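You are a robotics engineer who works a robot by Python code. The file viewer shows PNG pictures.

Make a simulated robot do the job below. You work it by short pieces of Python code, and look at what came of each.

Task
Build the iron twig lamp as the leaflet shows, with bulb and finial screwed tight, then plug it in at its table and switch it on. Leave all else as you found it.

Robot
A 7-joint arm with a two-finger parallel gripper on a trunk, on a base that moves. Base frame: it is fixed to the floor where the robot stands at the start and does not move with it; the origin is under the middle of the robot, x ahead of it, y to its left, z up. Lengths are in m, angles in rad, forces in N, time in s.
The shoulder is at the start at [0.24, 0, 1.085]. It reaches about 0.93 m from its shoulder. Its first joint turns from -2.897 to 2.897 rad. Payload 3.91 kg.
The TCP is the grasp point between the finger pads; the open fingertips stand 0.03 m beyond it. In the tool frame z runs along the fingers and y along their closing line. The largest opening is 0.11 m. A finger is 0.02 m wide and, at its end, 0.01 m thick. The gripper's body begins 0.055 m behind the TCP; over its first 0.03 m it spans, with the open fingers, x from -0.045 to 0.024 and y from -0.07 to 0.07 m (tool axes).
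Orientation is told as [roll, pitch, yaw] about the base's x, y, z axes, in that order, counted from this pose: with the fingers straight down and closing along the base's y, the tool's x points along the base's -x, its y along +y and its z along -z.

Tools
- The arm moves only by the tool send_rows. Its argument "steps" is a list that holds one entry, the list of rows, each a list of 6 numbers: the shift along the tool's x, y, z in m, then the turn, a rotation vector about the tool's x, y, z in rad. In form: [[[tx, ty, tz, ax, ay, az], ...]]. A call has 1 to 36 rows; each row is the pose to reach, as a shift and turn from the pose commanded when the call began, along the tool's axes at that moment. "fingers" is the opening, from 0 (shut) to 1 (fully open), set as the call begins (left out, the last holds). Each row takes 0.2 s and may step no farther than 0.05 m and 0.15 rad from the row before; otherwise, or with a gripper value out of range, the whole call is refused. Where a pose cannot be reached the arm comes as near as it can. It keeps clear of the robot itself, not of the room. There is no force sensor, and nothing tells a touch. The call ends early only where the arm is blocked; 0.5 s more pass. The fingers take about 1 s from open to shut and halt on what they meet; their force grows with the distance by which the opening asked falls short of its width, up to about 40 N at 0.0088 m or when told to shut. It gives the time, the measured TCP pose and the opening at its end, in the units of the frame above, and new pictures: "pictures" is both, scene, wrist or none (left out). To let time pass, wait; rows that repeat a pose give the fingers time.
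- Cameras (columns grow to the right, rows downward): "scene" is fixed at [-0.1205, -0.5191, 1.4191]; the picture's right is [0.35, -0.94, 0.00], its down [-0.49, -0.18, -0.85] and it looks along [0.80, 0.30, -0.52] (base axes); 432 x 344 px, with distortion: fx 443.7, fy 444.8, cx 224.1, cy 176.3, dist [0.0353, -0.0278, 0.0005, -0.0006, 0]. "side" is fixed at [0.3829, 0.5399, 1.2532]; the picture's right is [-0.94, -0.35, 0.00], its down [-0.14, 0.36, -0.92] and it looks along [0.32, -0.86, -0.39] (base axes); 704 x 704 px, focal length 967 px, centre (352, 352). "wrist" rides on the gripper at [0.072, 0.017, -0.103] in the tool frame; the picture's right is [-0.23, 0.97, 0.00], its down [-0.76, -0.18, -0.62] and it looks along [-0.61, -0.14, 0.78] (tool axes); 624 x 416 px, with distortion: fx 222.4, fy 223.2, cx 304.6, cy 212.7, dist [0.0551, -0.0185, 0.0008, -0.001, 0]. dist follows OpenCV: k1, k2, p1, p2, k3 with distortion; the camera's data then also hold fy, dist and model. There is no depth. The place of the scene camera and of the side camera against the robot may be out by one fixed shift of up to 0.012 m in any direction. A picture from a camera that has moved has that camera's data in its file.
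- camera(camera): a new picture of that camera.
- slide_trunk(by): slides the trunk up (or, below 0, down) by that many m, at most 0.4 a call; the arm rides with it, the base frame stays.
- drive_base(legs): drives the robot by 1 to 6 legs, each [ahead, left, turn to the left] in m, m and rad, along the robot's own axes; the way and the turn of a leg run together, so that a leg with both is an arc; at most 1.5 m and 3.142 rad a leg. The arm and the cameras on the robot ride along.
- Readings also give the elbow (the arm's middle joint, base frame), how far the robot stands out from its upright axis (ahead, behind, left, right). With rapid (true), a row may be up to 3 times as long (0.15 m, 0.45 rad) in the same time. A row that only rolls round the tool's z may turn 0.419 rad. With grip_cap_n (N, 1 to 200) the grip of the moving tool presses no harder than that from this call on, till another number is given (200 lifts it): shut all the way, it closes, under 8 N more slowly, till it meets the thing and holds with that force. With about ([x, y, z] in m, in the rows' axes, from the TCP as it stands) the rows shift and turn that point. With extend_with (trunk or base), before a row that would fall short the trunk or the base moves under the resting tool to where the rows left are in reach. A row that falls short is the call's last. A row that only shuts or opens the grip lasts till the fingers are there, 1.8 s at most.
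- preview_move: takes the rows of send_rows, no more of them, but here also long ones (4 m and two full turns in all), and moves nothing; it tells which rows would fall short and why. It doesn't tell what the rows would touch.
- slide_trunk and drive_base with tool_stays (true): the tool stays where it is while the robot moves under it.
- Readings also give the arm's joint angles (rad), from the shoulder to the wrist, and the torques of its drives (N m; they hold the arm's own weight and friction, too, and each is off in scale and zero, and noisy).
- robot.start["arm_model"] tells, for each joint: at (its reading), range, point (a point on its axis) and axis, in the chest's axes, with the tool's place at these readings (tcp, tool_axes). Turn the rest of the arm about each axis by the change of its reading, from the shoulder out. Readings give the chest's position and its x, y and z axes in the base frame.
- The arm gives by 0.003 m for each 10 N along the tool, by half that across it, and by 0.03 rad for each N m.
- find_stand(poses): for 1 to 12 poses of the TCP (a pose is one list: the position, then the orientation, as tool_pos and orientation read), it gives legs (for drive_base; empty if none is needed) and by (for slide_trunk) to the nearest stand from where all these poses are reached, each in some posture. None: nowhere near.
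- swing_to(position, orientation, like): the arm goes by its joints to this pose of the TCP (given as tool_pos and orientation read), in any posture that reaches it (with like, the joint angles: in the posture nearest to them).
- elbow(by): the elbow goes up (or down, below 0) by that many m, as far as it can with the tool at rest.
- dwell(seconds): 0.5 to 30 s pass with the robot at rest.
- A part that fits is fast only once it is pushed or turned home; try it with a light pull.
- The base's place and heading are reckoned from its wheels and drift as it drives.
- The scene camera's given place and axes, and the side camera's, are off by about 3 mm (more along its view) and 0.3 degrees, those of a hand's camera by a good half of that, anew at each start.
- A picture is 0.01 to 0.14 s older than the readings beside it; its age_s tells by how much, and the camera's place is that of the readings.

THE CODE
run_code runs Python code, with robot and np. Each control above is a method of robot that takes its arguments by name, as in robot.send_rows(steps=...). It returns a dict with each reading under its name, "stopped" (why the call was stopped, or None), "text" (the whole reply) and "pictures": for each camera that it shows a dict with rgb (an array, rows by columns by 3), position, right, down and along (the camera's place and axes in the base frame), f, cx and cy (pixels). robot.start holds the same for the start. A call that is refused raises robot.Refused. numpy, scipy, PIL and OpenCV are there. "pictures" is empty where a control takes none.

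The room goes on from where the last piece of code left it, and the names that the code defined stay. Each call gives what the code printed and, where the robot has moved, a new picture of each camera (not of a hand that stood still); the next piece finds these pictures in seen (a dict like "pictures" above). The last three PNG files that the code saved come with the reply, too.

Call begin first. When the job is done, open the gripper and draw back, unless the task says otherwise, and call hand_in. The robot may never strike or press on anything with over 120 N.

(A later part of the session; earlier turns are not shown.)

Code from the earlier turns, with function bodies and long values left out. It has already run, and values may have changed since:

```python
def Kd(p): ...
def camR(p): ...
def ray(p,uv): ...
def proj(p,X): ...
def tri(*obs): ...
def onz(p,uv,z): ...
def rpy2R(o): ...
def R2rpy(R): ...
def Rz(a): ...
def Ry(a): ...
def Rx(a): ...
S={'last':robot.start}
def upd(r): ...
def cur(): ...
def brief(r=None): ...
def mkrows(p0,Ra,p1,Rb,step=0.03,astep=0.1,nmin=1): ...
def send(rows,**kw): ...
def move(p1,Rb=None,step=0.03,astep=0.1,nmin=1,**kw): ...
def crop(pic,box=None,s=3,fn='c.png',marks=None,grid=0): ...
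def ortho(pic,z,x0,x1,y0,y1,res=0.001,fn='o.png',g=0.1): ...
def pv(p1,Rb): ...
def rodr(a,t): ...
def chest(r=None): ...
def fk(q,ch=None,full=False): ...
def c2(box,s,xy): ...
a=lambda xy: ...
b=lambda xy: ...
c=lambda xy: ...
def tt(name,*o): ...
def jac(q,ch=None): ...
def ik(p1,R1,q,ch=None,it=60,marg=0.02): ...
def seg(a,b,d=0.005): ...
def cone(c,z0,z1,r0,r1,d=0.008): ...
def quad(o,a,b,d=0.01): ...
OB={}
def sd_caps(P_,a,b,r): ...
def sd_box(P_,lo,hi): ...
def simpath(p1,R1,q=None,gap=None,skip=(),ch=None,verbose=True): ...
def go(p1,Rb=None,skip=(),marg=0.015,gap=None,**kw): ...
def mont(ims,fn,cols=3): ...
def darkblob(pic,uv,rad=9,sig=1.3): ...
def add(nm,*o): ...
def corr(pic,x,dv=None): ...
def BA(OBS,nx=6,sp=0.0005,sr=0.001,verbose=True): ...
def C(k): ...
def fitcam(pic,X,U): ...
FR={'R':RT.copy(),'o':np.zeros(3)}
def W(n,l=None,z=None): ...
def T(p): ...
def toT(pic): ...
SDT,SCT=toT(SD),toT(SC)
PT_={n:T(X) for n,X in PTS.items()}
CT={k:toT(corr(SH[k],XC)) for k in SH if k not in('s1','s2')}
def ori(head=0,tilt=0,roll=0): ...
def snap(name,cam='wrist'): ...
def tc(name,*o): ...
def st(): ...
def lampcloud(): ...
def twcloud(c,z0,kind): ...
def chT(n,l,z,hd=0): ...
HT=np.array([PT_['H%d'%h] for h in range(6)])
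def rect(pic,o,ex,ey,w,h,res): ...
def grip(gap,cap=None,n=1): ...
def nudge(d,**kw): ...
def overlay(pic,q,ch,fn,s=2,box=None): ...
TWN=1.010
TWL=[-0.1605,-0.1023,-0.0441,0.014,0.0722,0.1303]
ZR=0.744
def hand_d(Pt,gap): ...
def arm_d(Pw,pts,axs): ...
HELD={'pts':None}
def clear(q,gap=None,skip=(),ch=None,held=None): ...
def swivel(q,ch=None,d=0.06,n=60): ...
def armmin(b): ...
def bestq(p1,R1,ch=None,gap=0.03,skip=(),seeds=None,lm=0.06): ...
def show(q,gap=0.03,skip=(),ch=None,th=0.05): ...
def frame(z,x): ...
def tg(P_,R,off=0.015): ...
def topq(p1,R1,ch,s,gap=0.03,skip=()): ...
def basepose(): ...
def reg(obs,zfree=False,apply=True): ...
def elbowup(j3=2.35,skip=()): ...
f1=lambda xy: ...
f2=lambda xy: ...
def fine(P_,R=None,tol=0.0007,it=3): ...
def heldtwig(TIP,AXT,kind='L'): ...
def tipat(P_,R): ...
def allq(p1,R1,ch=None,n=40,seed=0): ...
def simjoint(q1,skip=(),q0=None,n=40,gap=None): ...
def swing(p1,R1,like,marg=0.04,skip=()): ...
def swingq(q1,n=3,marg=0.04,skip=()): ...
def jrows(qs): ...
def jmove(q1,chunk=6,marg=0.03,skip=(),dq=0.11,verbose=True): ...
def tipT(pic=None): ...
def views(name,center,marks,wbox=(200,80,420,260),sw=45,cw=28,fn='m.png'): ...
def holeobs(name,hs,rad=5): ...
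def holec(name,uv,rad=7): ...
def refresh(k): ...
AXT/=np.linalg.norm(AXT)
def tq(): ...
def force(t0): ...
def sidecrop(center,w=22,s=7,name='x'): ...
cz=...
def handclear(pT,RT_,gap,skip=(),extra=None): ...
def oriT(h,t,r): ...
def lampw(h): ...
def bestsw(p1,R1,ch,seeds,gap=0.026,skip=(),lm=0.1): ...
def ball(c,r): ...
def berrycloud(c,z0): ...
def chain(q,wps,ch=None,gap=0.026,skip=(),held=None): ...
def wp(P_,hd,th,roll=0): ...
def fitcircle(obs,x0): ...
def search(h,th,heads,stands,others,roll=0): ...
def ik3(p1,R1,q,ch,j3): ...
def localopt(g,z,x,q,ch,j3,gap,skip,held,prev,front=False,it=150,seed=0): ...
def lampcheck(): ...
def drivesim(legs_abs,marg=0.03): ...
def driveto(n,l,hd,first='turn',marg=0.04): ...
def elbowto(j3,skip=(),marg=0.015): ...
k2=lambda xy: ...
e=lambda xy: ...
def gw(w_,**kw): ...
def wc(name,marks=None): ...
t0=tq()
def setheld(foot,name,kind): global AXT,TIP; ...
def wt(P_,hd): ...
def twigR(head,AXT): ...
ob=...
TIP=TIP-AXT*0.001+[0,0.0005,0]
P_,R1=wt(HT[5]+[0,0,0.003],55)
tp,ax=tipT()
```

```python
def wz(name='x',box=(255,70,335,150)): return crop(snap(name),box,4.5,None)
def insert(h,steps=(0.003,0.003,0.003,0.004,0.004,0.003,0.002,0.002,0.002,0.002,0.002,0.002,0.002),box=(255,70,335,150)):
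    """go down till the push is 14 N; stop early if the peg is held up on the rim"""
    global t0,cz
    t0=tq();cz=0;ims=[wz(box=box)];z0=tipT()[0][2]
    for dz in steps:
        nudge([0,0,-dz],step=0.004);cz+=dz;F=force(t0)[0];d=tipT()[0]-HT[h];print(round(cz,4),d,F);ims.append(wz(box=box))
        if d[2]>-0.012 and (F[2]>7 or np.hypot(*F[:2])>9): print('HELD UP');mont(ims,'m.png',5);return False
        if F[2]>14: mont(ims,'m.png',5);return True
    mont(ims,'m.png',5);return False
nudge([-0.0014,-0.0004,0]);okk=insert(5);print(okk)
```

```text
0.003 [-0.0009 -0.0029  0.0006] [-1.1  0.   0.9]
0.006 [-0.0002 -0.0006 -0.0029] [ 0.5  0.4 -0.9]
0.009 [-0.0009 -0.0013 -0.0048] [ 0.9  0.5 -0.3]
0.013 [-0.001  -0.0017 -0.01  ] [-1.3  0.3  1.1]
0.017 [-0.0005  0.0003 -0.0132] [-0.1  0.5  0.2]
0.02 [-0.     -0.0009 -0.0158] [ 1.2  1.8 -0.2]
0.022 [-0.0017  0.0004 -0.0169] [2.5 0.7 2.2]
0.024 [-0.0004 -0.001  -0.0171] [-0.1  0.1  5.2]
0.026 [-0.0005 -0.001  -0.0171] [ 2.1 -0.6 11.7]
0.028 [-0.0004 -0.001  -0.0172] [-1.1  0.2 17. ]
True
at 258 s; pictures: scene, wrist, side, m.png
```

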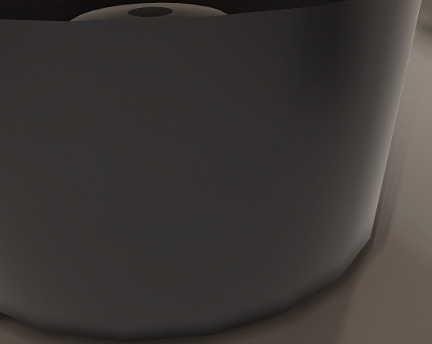

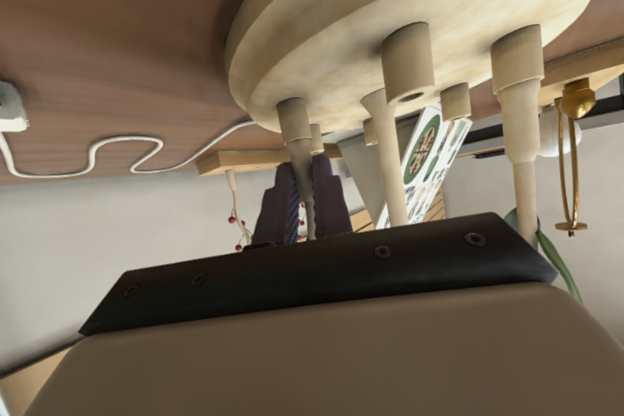

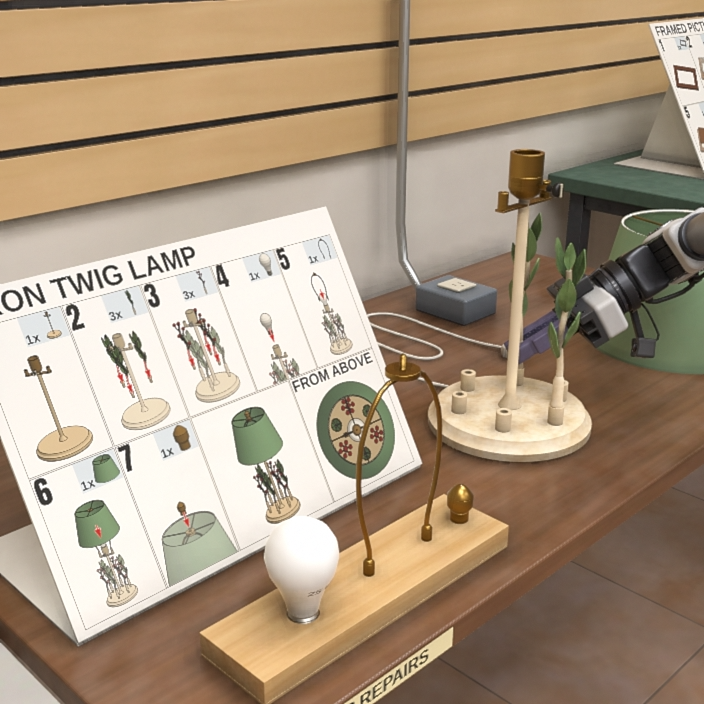

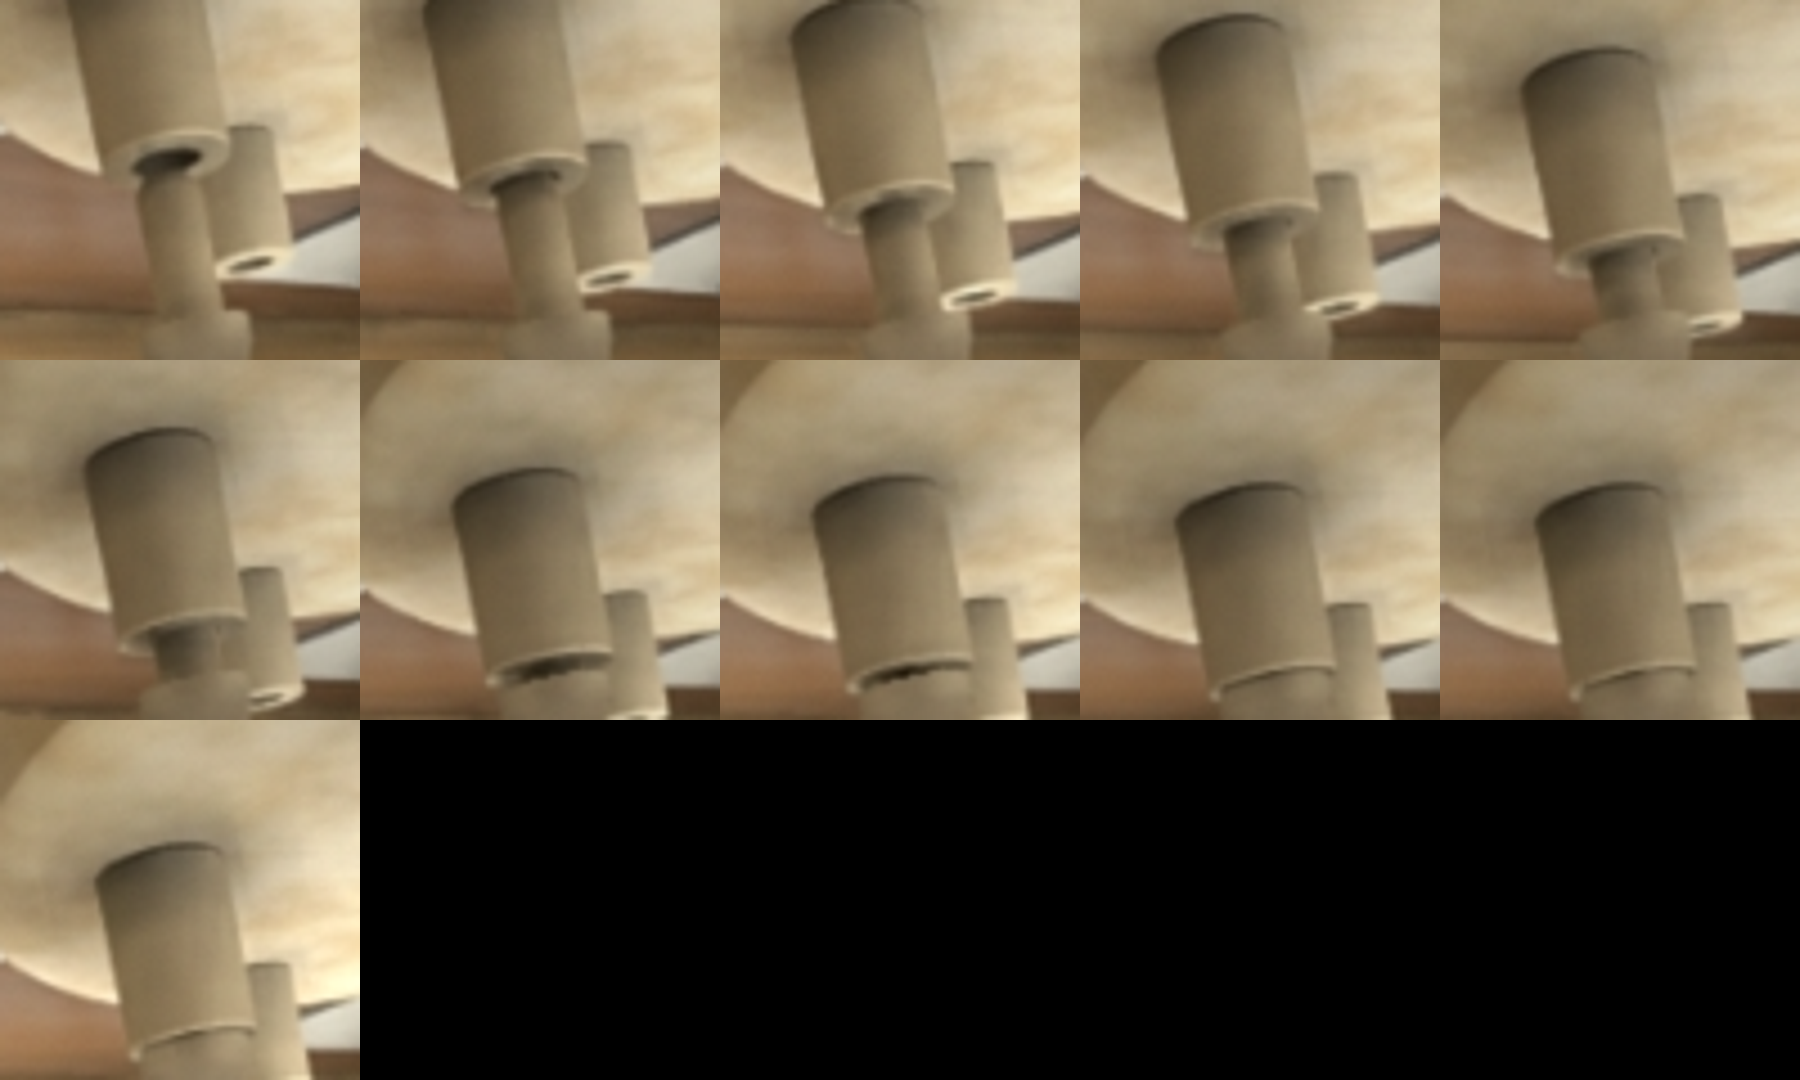

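```python
def release(h,kind,hd,back=0.05,up=0.02):
    nudge([0,0,0.005]);print(force(t0)[0]);grip(0.027);HELD['pts']=None
    OB['T%d'%h]=twcloud(HT[h][:2],HT[h][2],'L') if kind=='L' else twcloud(HT[h][:2],HT[h][2],'B')
    p,R=cur();d=np.array([-np.cos(np.radians(hd))*back,-np.sin(np.radians(hd))*back,up])
    go(W(T(p)+d),R,marg=0.002,step=0.015);robot.dwell(seconds=0.5);return wz('x',(230,30,390,190))
release(5,'L',55).save('c.png');st()
p,R=cur();go(W(T(p)+[-0.01,-0.03,0.1]),R,marg=0.012);go(W(T(p)+[0.02,-0.06,0.33]),R,marg=0.012);st();lampcheck()
```

```text
[ 1.5 -1.   5.5]
T [ 0.7105 -0.3212  0.8189] z [ 0.4914  0.7006 -0.5174] x [-0.2961 -0.4243 -0.8558] gap 0.0274 t 260.2
   q [-1.405, 1.492, 2.19, 2.107, -0.162, -1.506, -2.091] tq [0.42, 14.4, -7.86, 1.57, 0.77, -0.53, 0.07] elbT [ 0.3781 -0.2525  1.1028] [-0.668, 0.015]
T [ 0.7299 -0.3824  1.1482] z [ 0.4899  0.7029 -0.5157] x [-0.2938 -0.4238 -0.8568] gap 0.0274 t 264.0
   q [-1.417, 1.874, 1.395, 2.279, -0.915, -1.772, -1.775] tq [-0.24, 11.89, -7.66, -1.89, 1.03, -0.17, -0.04] elbT [ 0.3742 -0.2681  1.2665] [-0.668, 0.015]
[('socket', 0, 0, 0.78), ('base', 0, 0, 0.99), ('leaflet', 0, 0, 0.99), ('rack1', 0, 0, 1.0)]
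at 264 s; pictures: scene, wrist, side, c.png
```

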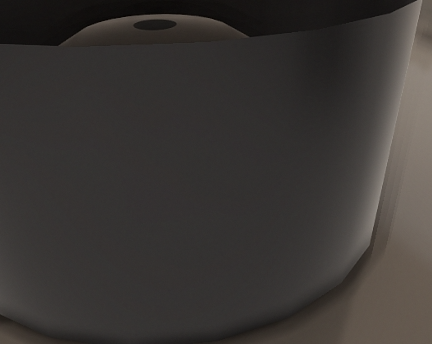

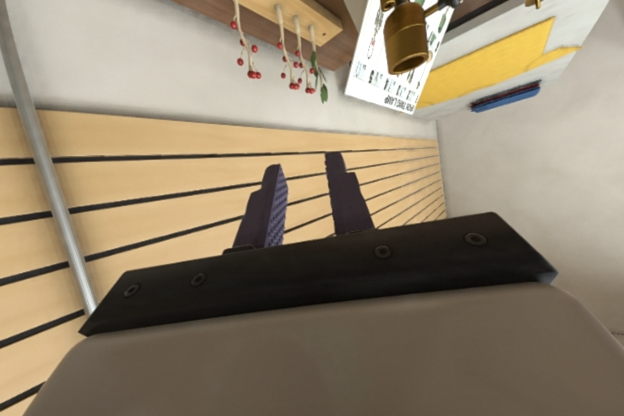

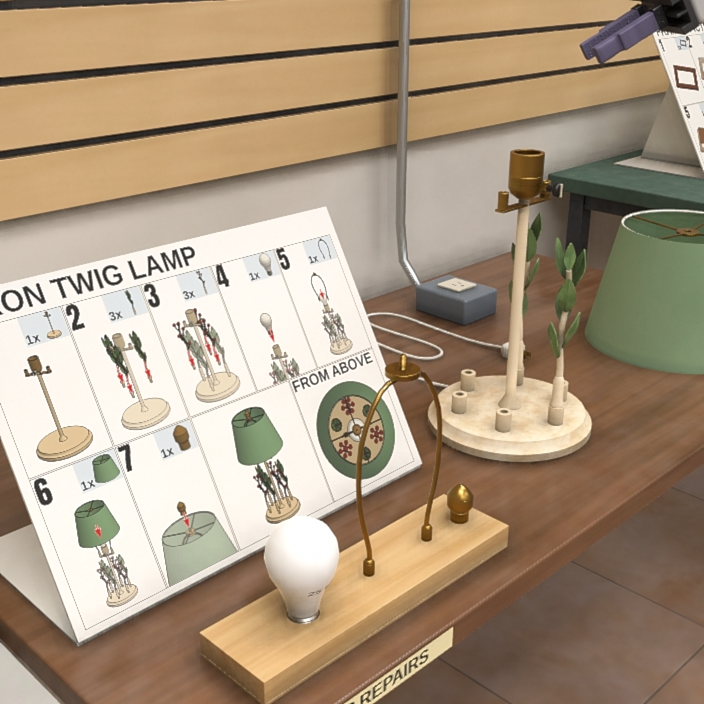

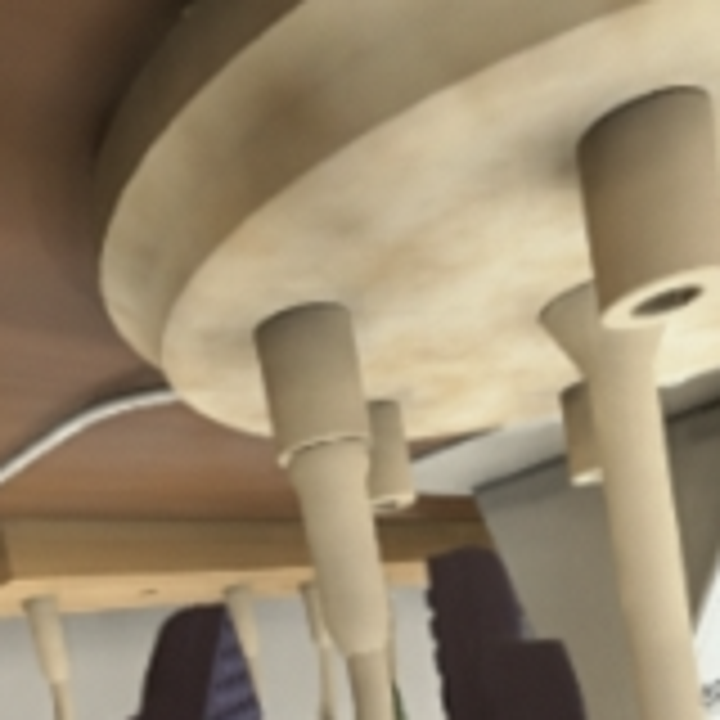

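```python
def wrist(j5=None,j6=None,j7=None,marg=0.04,chunk=6):
    """move the wrist joints only, chunk by chunk from the real posture"""
    for it in range(12):
        q0=np.array(S['last']['joint angles']);q1=q0.copy()
        for i,v in zip((4,5,6),(j5,j6,j7)):
            if v is not None:q1[i]=v
        if np.abs(q1-q0).max()<0.15:return
        n=1
        while True:
            qs=[q0+(q1-q0)*t for t in np.linspace(0,1,n+1)[1:]][:chunk];rows=np.array([[0]*6]+jrows(qs))
            if np.linalg.norm(np.diff(rows[:,:3],axis=0),axis=1).max()<0.04 and np.linalg.norm(np.diff(rows[:,3:],axis=0),axis=1).max()<0.135:break
            n+=1
        for q in qs:
            bad={k:v for k,v in clear(q).items() if v[0]<marg}
            if bad: raise Exception('clearance %s'%bad)
        rows=rows[1:].tolist();t=robot.preview_move(steps=[rows])['text']
        if 'every row' not in t: print(t);raise Exception('reach')
        r=send(rows);print(r['joint angles'])
        if r['stopped']: raise Exception('stopped')
        if n<=chunk:return
    raise Exception('wrist did not get there')
go(W(0.80,-0.48,1.20),ori(30,75));st()
wrist(j6=1.0);st()
```

```text
T [ 0.8011 -0.4794  1.1985] z [ 0.8314  0.4934 -0.2558] x [-0.2242 -0.1235 -0.9667] gap 0.0274 t 265.4
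   q [-1.271, 1.866, 1.395, 2.302, -0.595, -1.567, -1.634] tq [-0.27, 12.42, -8.22, -2.04, 1.19, -0.06, -0.05] elbT [ 0.4211 -0.2818  1.264 ] [-0.668, 0.015]
[-1.243, 1.693, 1.307, 2.304, -0.665, -0.892, -1.433]
[-1.225, 1.648, 1.292, 2.307, -0.819, -0.173, -1.248]
[-1.211, 1.59, 1.272, 2.302, -0.723, 0.576, -1.332]
[-1.194, 1.548, 1.232, 2.3, -0.682, 0.953, -1.386]
T [ 0.5312 -0.7264  1.3557] z [-0.4689 -0.723   0.5074] x [-0.1553 -0.498  -0.8532] gap 0.0274 t 271.5
   q [-1.194, 1.548, 1.232, 2.3, -0.682, 0.953, -1.386] tq [0.75, 10.92, -7.21, -1.42, -0.75, 0.09, 0.05] elbT [ 0.4556 -0.2732  1.1498] [-0.668, 0.015]
at 271 s; pictures: scene, wrist, side
```

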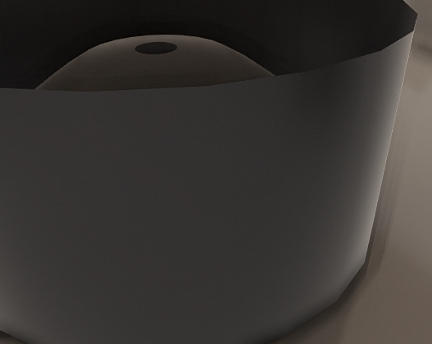

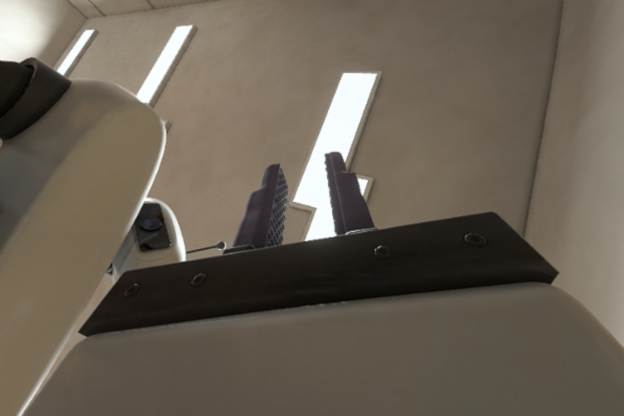

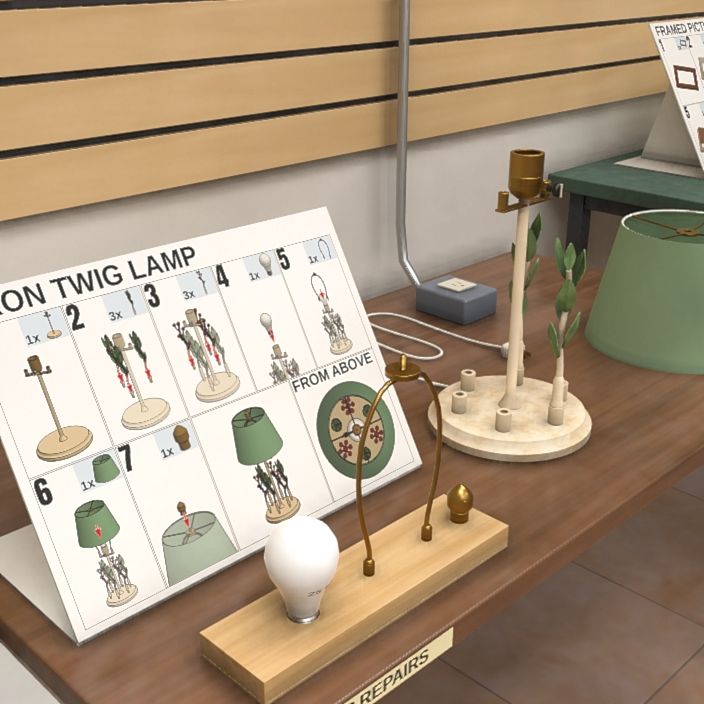

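```python
q,_,_=simpath(W(0.66,-0.80,1.20),ori(-105,70));q,_,_=simpath(W(0.70,-0.80,1.15),ori(-110,45),q)
go(W(0.66,-0.80,1.20),ori(-105,70),marg=0.04);go(W(0.70,-0.80,1.15),ori(-110,45),marg=0.04);st()
elbowto(1.6)
driveto(0.15,0.13,0.25,'move');driveto(0.205,0.135,basepose()[2]);st()
```

```text
ok [-1.06  2.12  1.57  2.02 -0.23  0.88 -1.56] {}
ok [-0.86  2.14  1.61  1.84  0.27  1.04 -1.88] {}
T [ 0.7001 -0.8017  1.1498] z [-0.2391 -0.6606 -0.7116] x [ 0.2498  0.6663 -0.7026] gap 0.0274 t 274.8
   q [-0.855, 2.012, 1.504, 1.845, 0.445, 1.086, -2.021] tq [-0.14, 13.39, -8.48, -3.02, -0.59, -0.36, -0.01] elbT [ 0.5304 -0.3824  1.3016] [-0.662, 0.021]
elbow by 0.033 min clearance 0.2 [-0.86  2.13  1.59  1.85  0.3   1.04 -1.9 ]
   None [-0.859, 2.133, 1.593, 1.847, 0.29, 1.038, -1.892]
drive clearance {'finger': (0.081, 'lamp')}
drive None [0.147 0.138 0.238]
drive clearance {}
drive None [0.205 0.131 0.24 ]
T [0.8886 0.0947 1.1513] z [-0.0721 -0.7003 -0.7102] x [ 0.0777  0.7059 -0.704 ] gap 0.0274 t 284.1
   q [-0.857, 2.133, 1.593, 1.847, 0.291, 1.038, -1.894] tq [0.35, 12.4, -8.3, -3.83, -0.7, -0.23, 0.0] elbT [0.6078 0.446  1.3374] [-0.661, 0.022]
at 284 s; pictures: scene, wrist, side
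```

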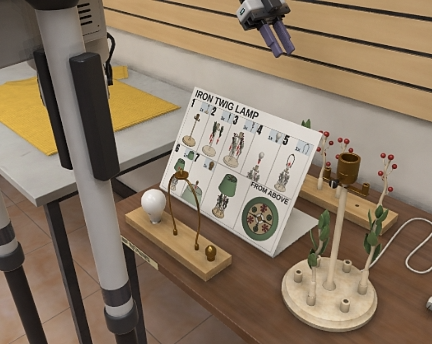

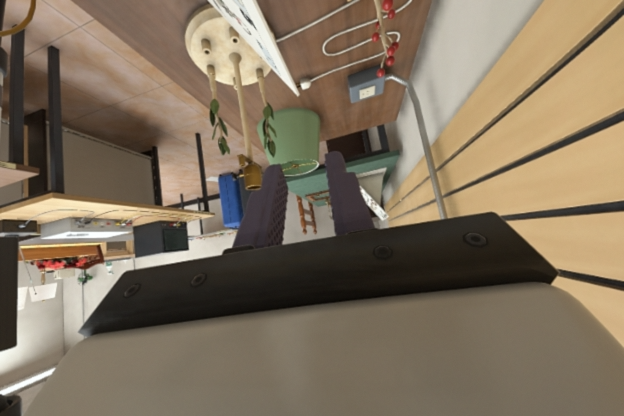

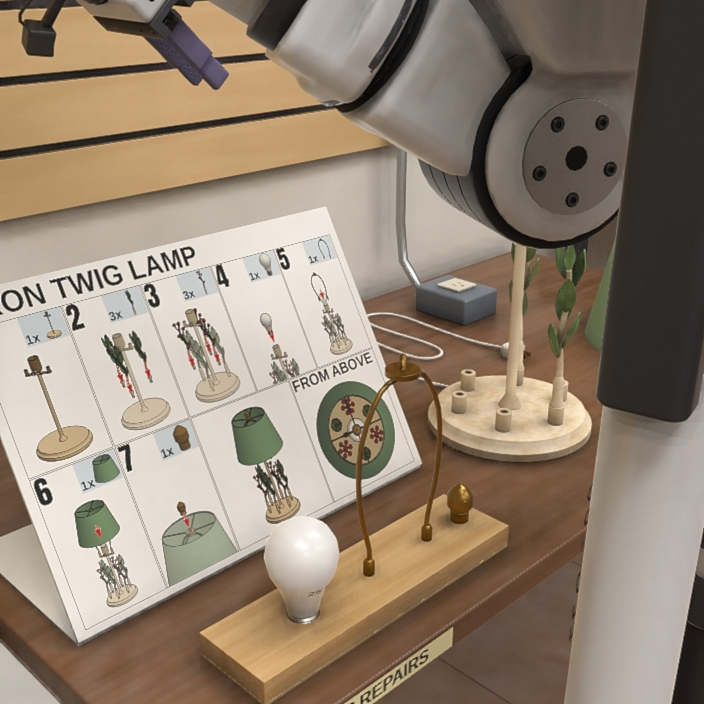

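```python
upd(robot.slide_trunk(by=0.02))
go(W(0.99,0.10,1.10),ori(-97,25),marg=0.04);go(W(1.005,0.11,1.02),ori(-97,10),marg=0.03);robot.dwell(seconds=0.5);st()
BN=['hole6','hole2','b4top','b4r','b3top','b3r','b3l','b1top','b1r']
pic=snap('r4');crop(pic,(220,20,420,240),5,marks=proj(pic,[PT_[k] for k in BN]),grid=20);print(dict(zip(BN,np.round(proj(pic,[PT_[k] for k in BN]),1).tolist())))
```

```text
T [1.0052 0.1092 1.0203] z [-0.021  -0.1679 -0.9856] x [ 0.1226  0.9779 -0.1692] gap 0.0274 t 287.7
   q [-0.408, 1.915, 1.808, 1.494, 1.059, 1.274, -2.182] tq [-0.37, 17.99, -8.74, -2.2, -0.14, -0.23, -0.06] elbT [0.7313 0.3675 1.2787] [-0.681, 0.002]
{'hole6': [294.2, 32.0], 'hole2': [337.9, 170.2], 'b4top': [334.2, 183.4], 'b4r': [329.7, 170.6], 'b3top': [344.8, 213.8], 'b3r': [341.5, 203.5], 'b3l': [336.5, 223.7], 'b1top': [360.3, 253.4], 'b1r': [357.8, 247.5]}
at 288 s; pictures: scene, wrist, side, c.png
```

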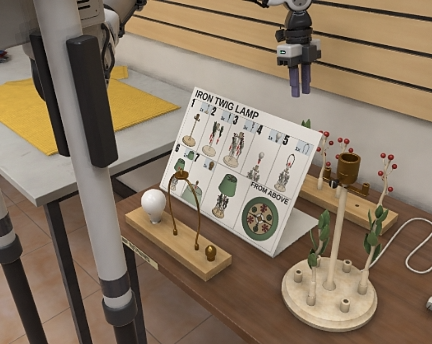

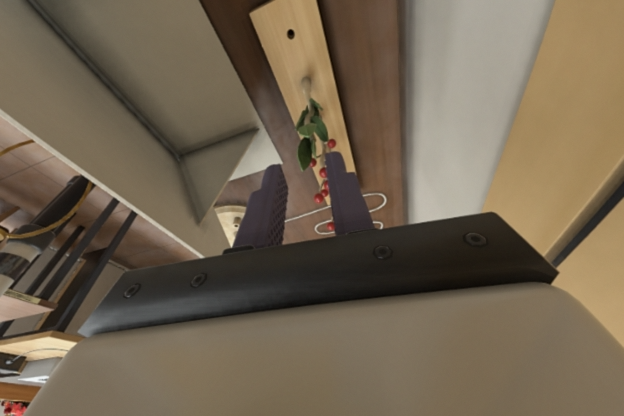

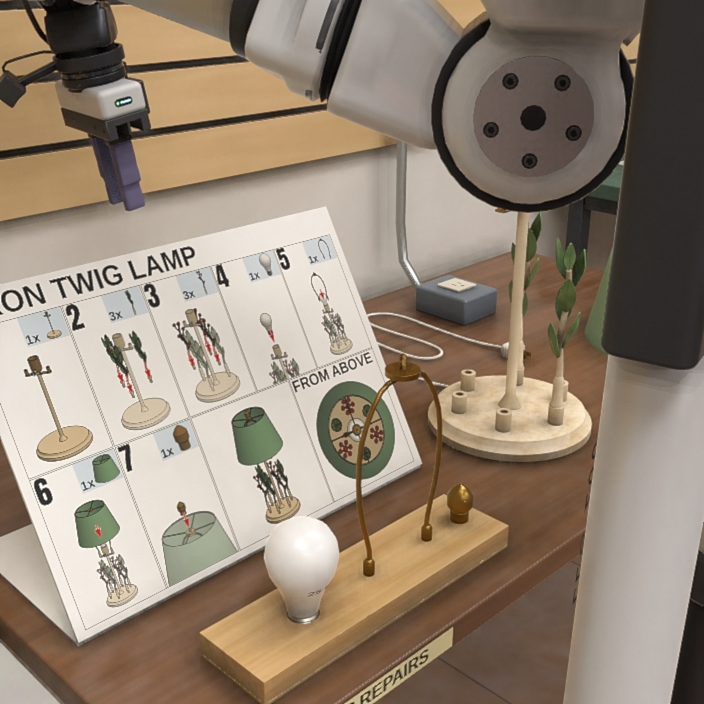

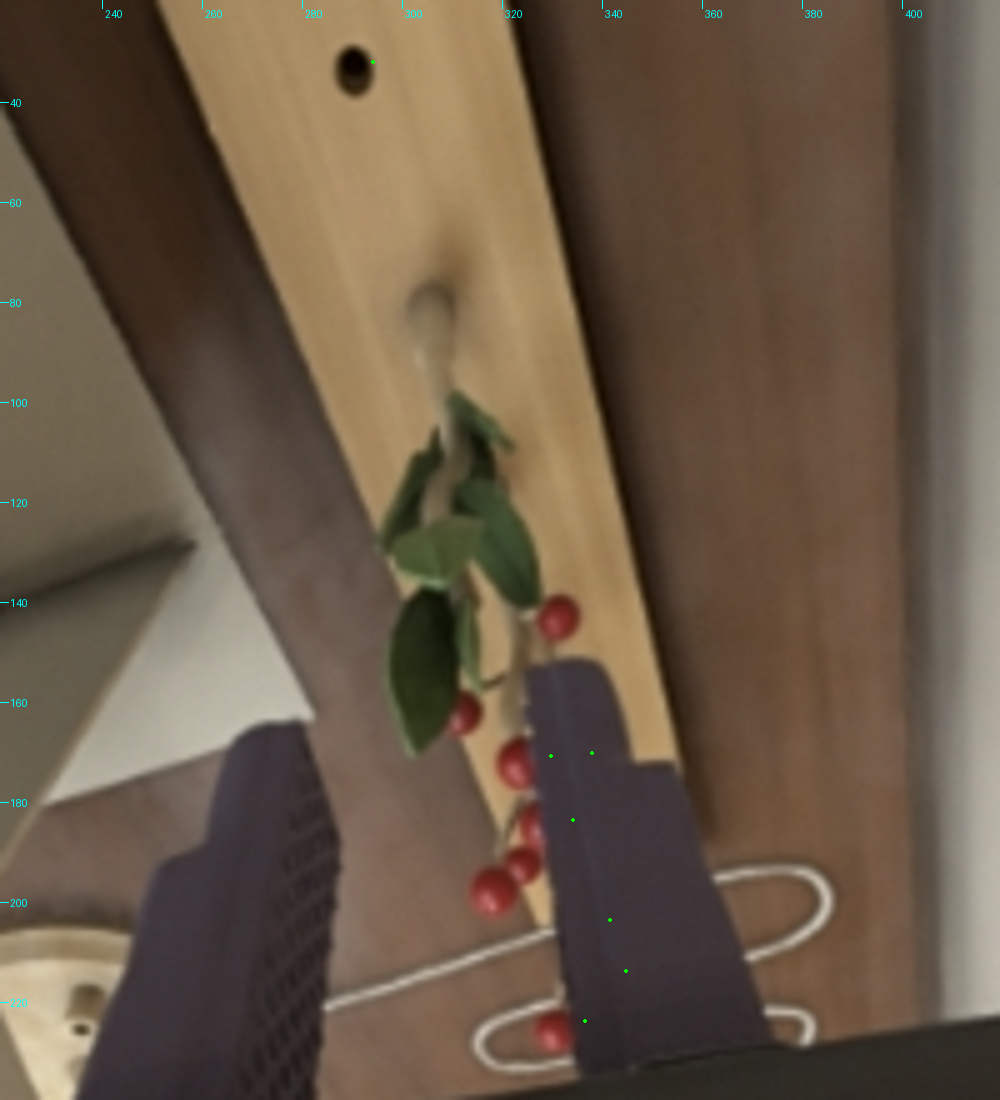

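```python
PT_['b4l']=PT_['b4top']+(PT_['b3l']-PT_['b3top'])
reg([('r4',PT_[k],np.array(u)) for k,u in [('hole6',(290.3,33.8)),('b4r',(323.5,172.3)),('b3l',(330,225.7)),('b4l',(318.3,197.8)),('H0',(235.8,225))]])
g5=np.array([TWN,TWL[4],ZR+0.025]);HD,TH5=-97,50
def bk(g,hd,b_,u): return g+[-np.cos(np.radians(hd))*b_,-np.sin(np.radians(hd))*b_,u]
gw(wp(bk(g5,HD,0.06,0.22),HD,35),marg=0.02);gw(wp(bk(g5,HD,0.06,0.14),HD,45),marg=0.015);elbowto(2.4);st()
chain(np.array(S['last']['joint angles']),[wp(bk(g5,HD,0.055,0.07),HD,50),wp(bk(g5,HD,0.04,0.025),HD,50),wp(g5,HD,50)],None,0.026,['rack2'])
```

```text
reg mm/mrad [ 9.  -1.1 -0.  27. ] res [ 0.4 -0.  -0.1  0.4 -0.4 -0.5 -0.1 -0.8 20.1 10. ]
[1.018 0.143 1.002] [-0.578, 1.667, 1.677, 1.407, 0.876, 1.244, -1.885] {}
[1.016 0.143 0.922] [-0.585, 1.468, 1.705, 1.319, 0.85, 1.213, -1.719] {'finger': (0.02, 'tw5')}
elbow by 0.137 min clearance 0.068 [-0.36  1.91  2.4   1.32 -0.04  1.01 -1.21]
   None [-0.361, 1.908, 2.386, 1.321, -0.031, 1.014, -1.22]
T [1.0166 0.1429 0.9217] z [-0.0897 -0.7018 -0.7067] x [ 0.0836  0.7017 -0.7075] gap 0.0274 t 292.6
   q [-0.361, 1.908, 2.386, 1.321, -0.031, 1.014, -1.22] tq [-0.58, 20.09, -6.39, -3.42, -0.55, 0.36, -0.07] elbT [0.7385 0.3606 1.2589] [-0.681, 0.002]
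ok   [1.018 0.14  0.85 ] [-0.35  1.71  2.39  1.2  -0.03  1.02 -1.12] elb [0.75 0.36 1.19] {'finger': (0.018, 'tw5')}
ok   [1.016 0.125 0.805] [-0.31  1.62  2.4   1.14 -0.02  0.99 -1.09] elb [0.76 0.35 1.16] {'finger': (0.011, 'tw5')}
ok   [1.012 0.085 0.78 ] [-0.25  1.58  2.4   1.14 -0.03  0.91 -1.1 ] elb [0.77 0.33 1.14] {'finger': (0.007, 'tw5'), 'body': (0.003, 'tw5'), 'fore': (0.021, 'leaflet')}
at 293 s; pictures: scene, wrist, side
```

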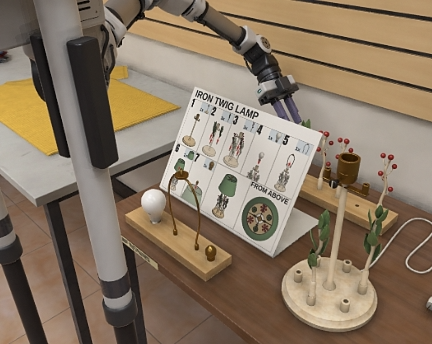

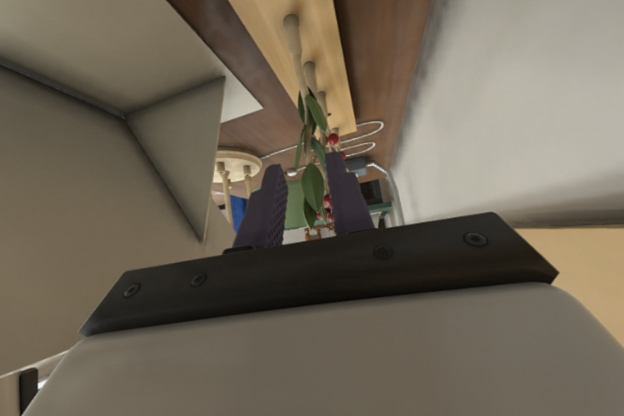

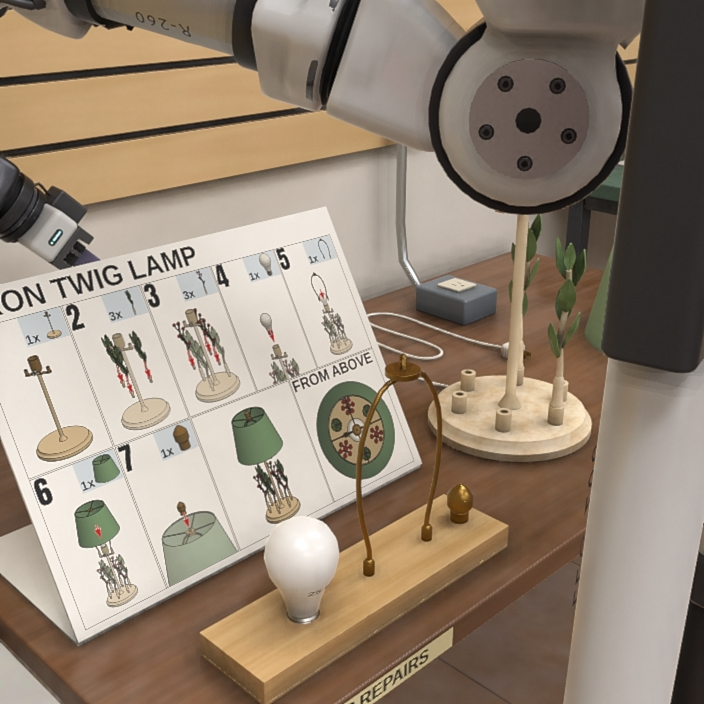

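```python
import inspect
pw=snap('r5');print({k:np.round(v,4) for k,v in PT_.items()})
ks=list(PT_.keys());M=proj(pw,np.array([PT_[k] for k in ks]))
for k,m in zip(ks,M):print(k,np.round(m,1))
tw=np.array([[TWN,l,z] for l in TWL for z in (ZR,ZR+0.035)])
crop(pw,None,2,'a.png',np.r_[M,proj(pw,tw)],50)
ps=snap('r5s','side');crop(ps,None,1.4,'b.png')
pc=snap('r5c','scene');crop(pc,None,2.4,'c.png')
```

```text
{'H0': array([ 0.7801, -0.2116,  0.7683]), 'H1': array([ 0.7484, -0.156 ,  0.7681]), 'H2': array([ 0.6846, -0.1561,  0.7684]), 'H3': array([ 0.6524, -0.2109,  0.7685]), 'H4': array([ 0.684 , -0.2666,  0.7684]), 'H5': array([ 0.748 , -0.2668,  0.7687]), 'LBR': array([ 0.7194, -0.0572,  0.7174]), 'Lfoot': array([ 0.9142, -0.0588,  0.7133]), 'b1low': array([ 1.0259, -0.1517,  0.8402]), 'b1mid': array([ 0.9966, -0.152 ,  0.8671]), 'b1r': array([ 1.0117, -0.1435,  0.9056]), 'b1top': array([ 1.0126, -0.1615,  0.9072]), 'b3l': array([ 0.996 , -0.053 ,  0.9165]), 'b3r': array([ 1.0107, -0.0273,  0.9061]), 'b3top': array([ 1.0106, -0.045 ,  0.9097]), 'b4r': array([1.0105, 0.0307, 0.906 ]), 'b4top': array([1.0107, 0.0127, 0.9087]), 'cupL': array([ 0.7163, -0.1737,  1.0081]), 'hole6': array([1.0093, 0.1303, 0.7451]), 'hole2': array([ 1.01  , -0.1023,  0.7448]), 'b4l': array([0.9961, 0.0047, 0.9156])}
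H0 [244.2 175.2]
H1 [217.8 172.3]
H2 [193.9 178.8]
H3 [199.9 186.3]
H4 [224.4 187.6]
H5 [244.9 182.8]
LBR [165.1 135.8]
Lfoot [260.9 101.8]
b1low [348.4 174.9]
b1mid [335.2 192.5]
b1r [346.5 210.8]
b1top [348.1 212.4]
b3l [330.3 215.4]
b3r [336.7 204.3]
b3top [338.9 208.2]
b4r [328.4 198.3]
b4top [331.9 202.8]
cupL [222.5 282.8]
hole6 [261.  -52.4]
hole2 [326.3 115.6]
b4l [321.8 211.7]
at 293 s; pictures: a.png, b.png, c.png
```

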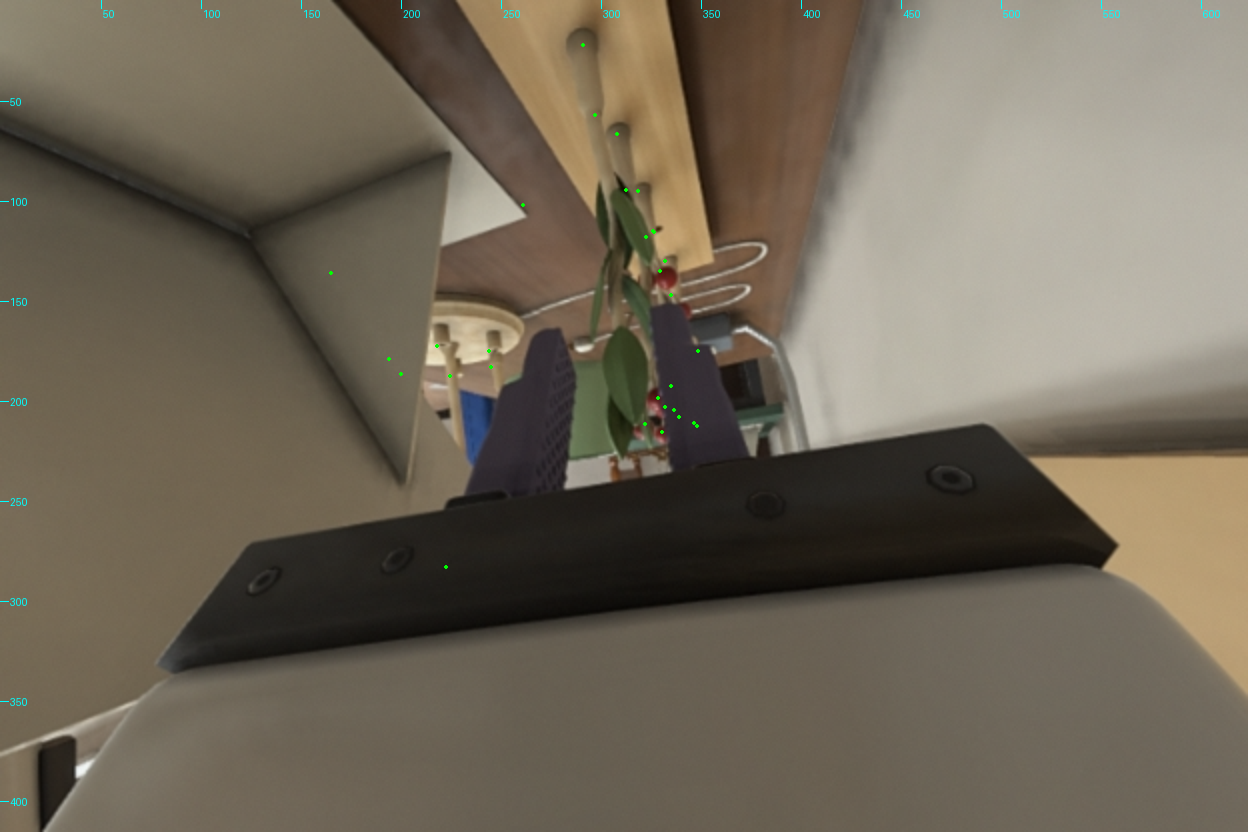

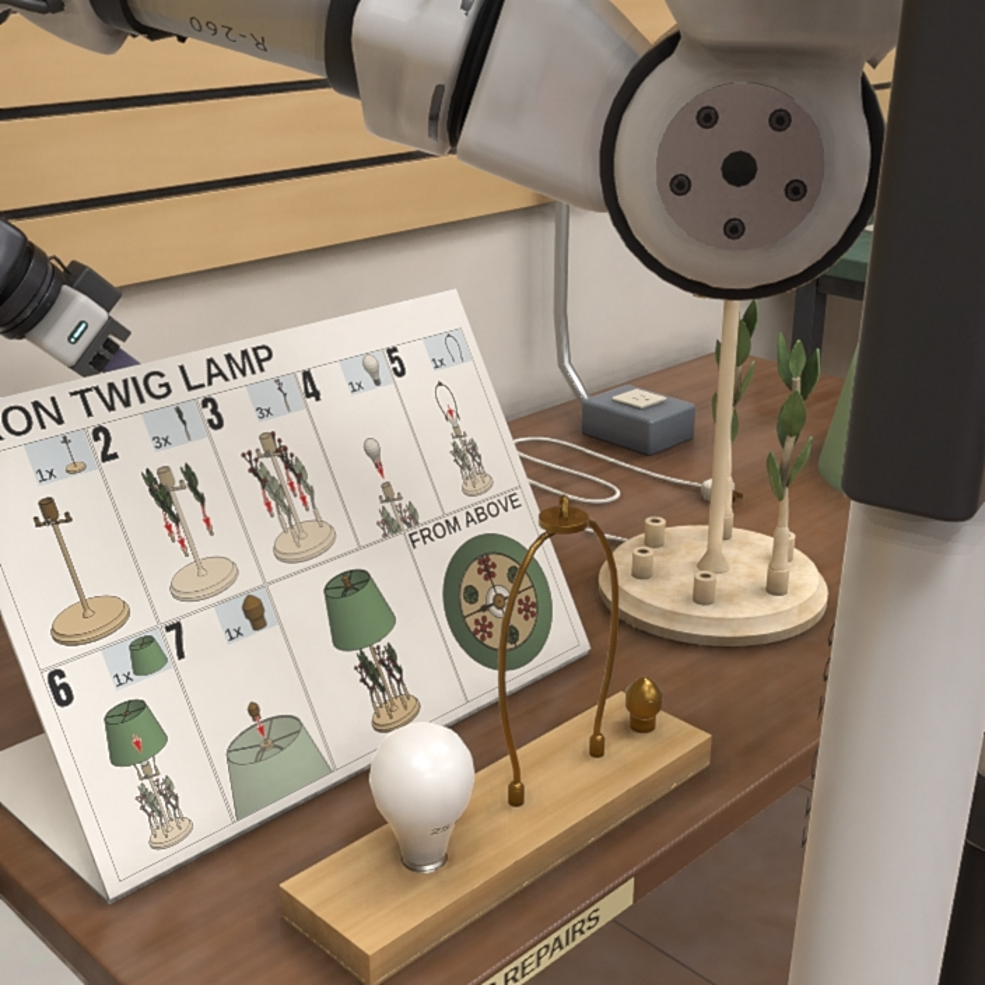

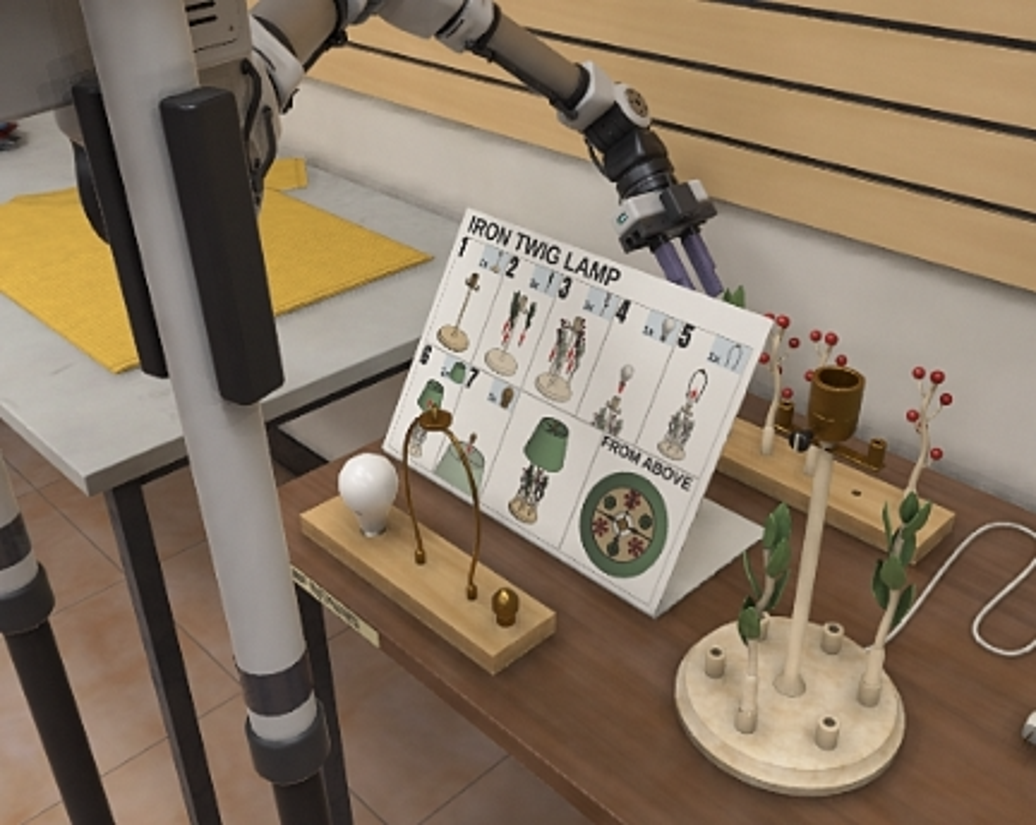

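```python
ims=[crop(pw,(195,135,275,215),9,None,M,10),crop(pw,(270,0,370,140),5.2,None,np.r_[M,proj(pw,tw)],10)]
mont(ims,'m.png',2)
print(basepose())
```

```text
(np.float64(0.21008602577598348), np.float64(0.10928349846473721), np.float64(0.26656334858223907))
at 293 s; pictures: m.png
```

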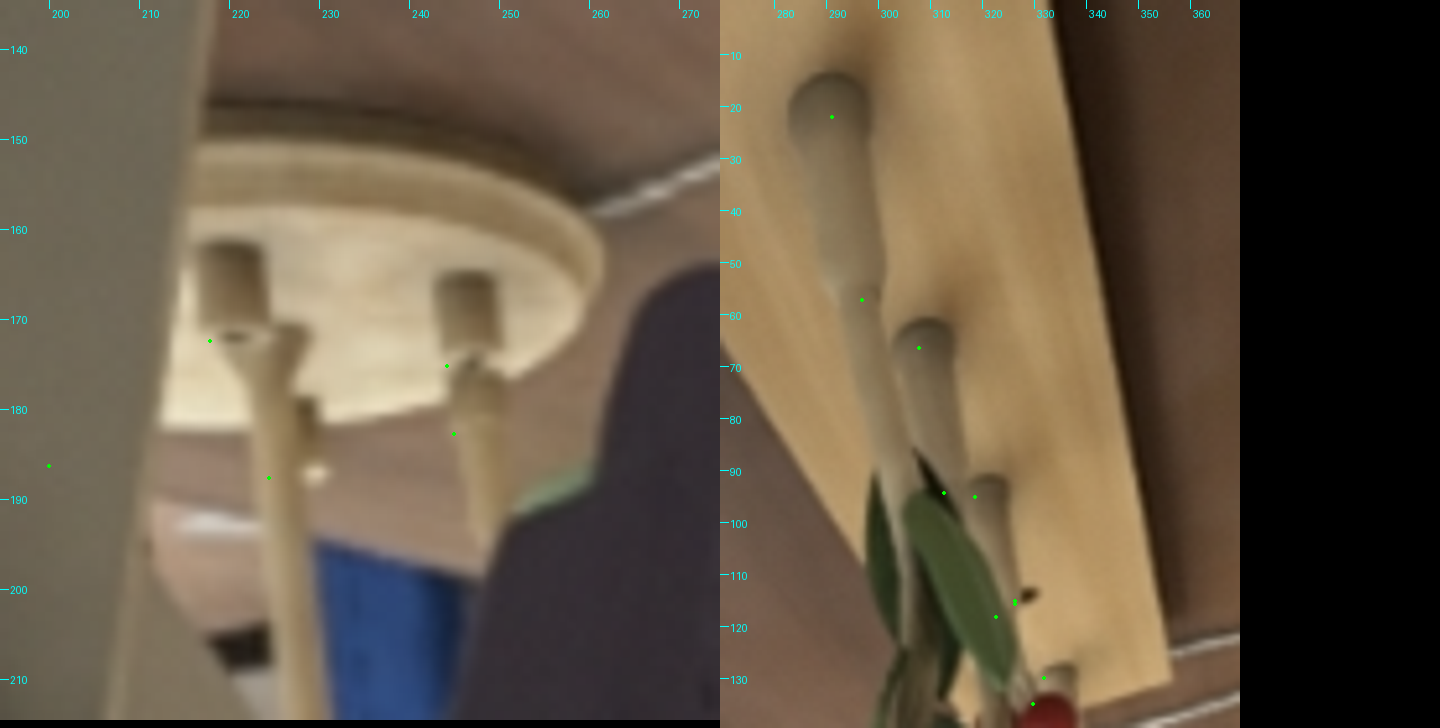

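```python
obs=[('r5',PT_['H1'],(220.6,171.8)),('r5',PT_['H0'],(247.1,174.7)),('r5',PT_['hole2'],(329,114.3)),('r5',[TWN,TWL[4],ZR],(290.6,21.8)),('r5',[TWN,TWL[3],ZR],(308.8,66.3))]
for i in range(3): reg(obs)
print(FR,basepose());pw=CT['r5'];M=proj(pw,np.array([PT_[k] for k in ks]))
ims=[crop(pw,(195,135,275,215),9,None,M,10),crop(pw,(270,0,370,140),5.2,None,np.r_[M,proj(pw,tw)],10)]
mont(ims,'m.png',2)
```

```text
reg mm/mrad [ -2.8   1.6   0.  -18.5] res [ 0.3  0.6 -0.1  0.3 -0.8  0.6  0.4 -0.1 -0.1 -0.4]
reg mm/mrad [-0.1  0.   0.  -0.8] res [ 0.4  0.6  0.   0.3 -0.8  0.6  0.3 -0.1 -0.2 -0.4]
reg mm/mrad [-0.   0.   0.  -0.1] res [ 0.4  0.6  0.   0.3 -0.8  0.6  0.3 -0.1 -0.2 -0.4]
{'R': array([[ 0.9055,  0.4243,  0.    ],
       [-0.4243,  0.9055,  0.    ],
       [ 0.    ,  0.    ,  1.    ]]), 'o': array([-0.0068,  0.0052,  0.    ])} (np.float64(0.2109440514270295), np.float64(0.12449194423097311), np.float64(0.24713490192785909))
at 293 s; pictures: m.png
```

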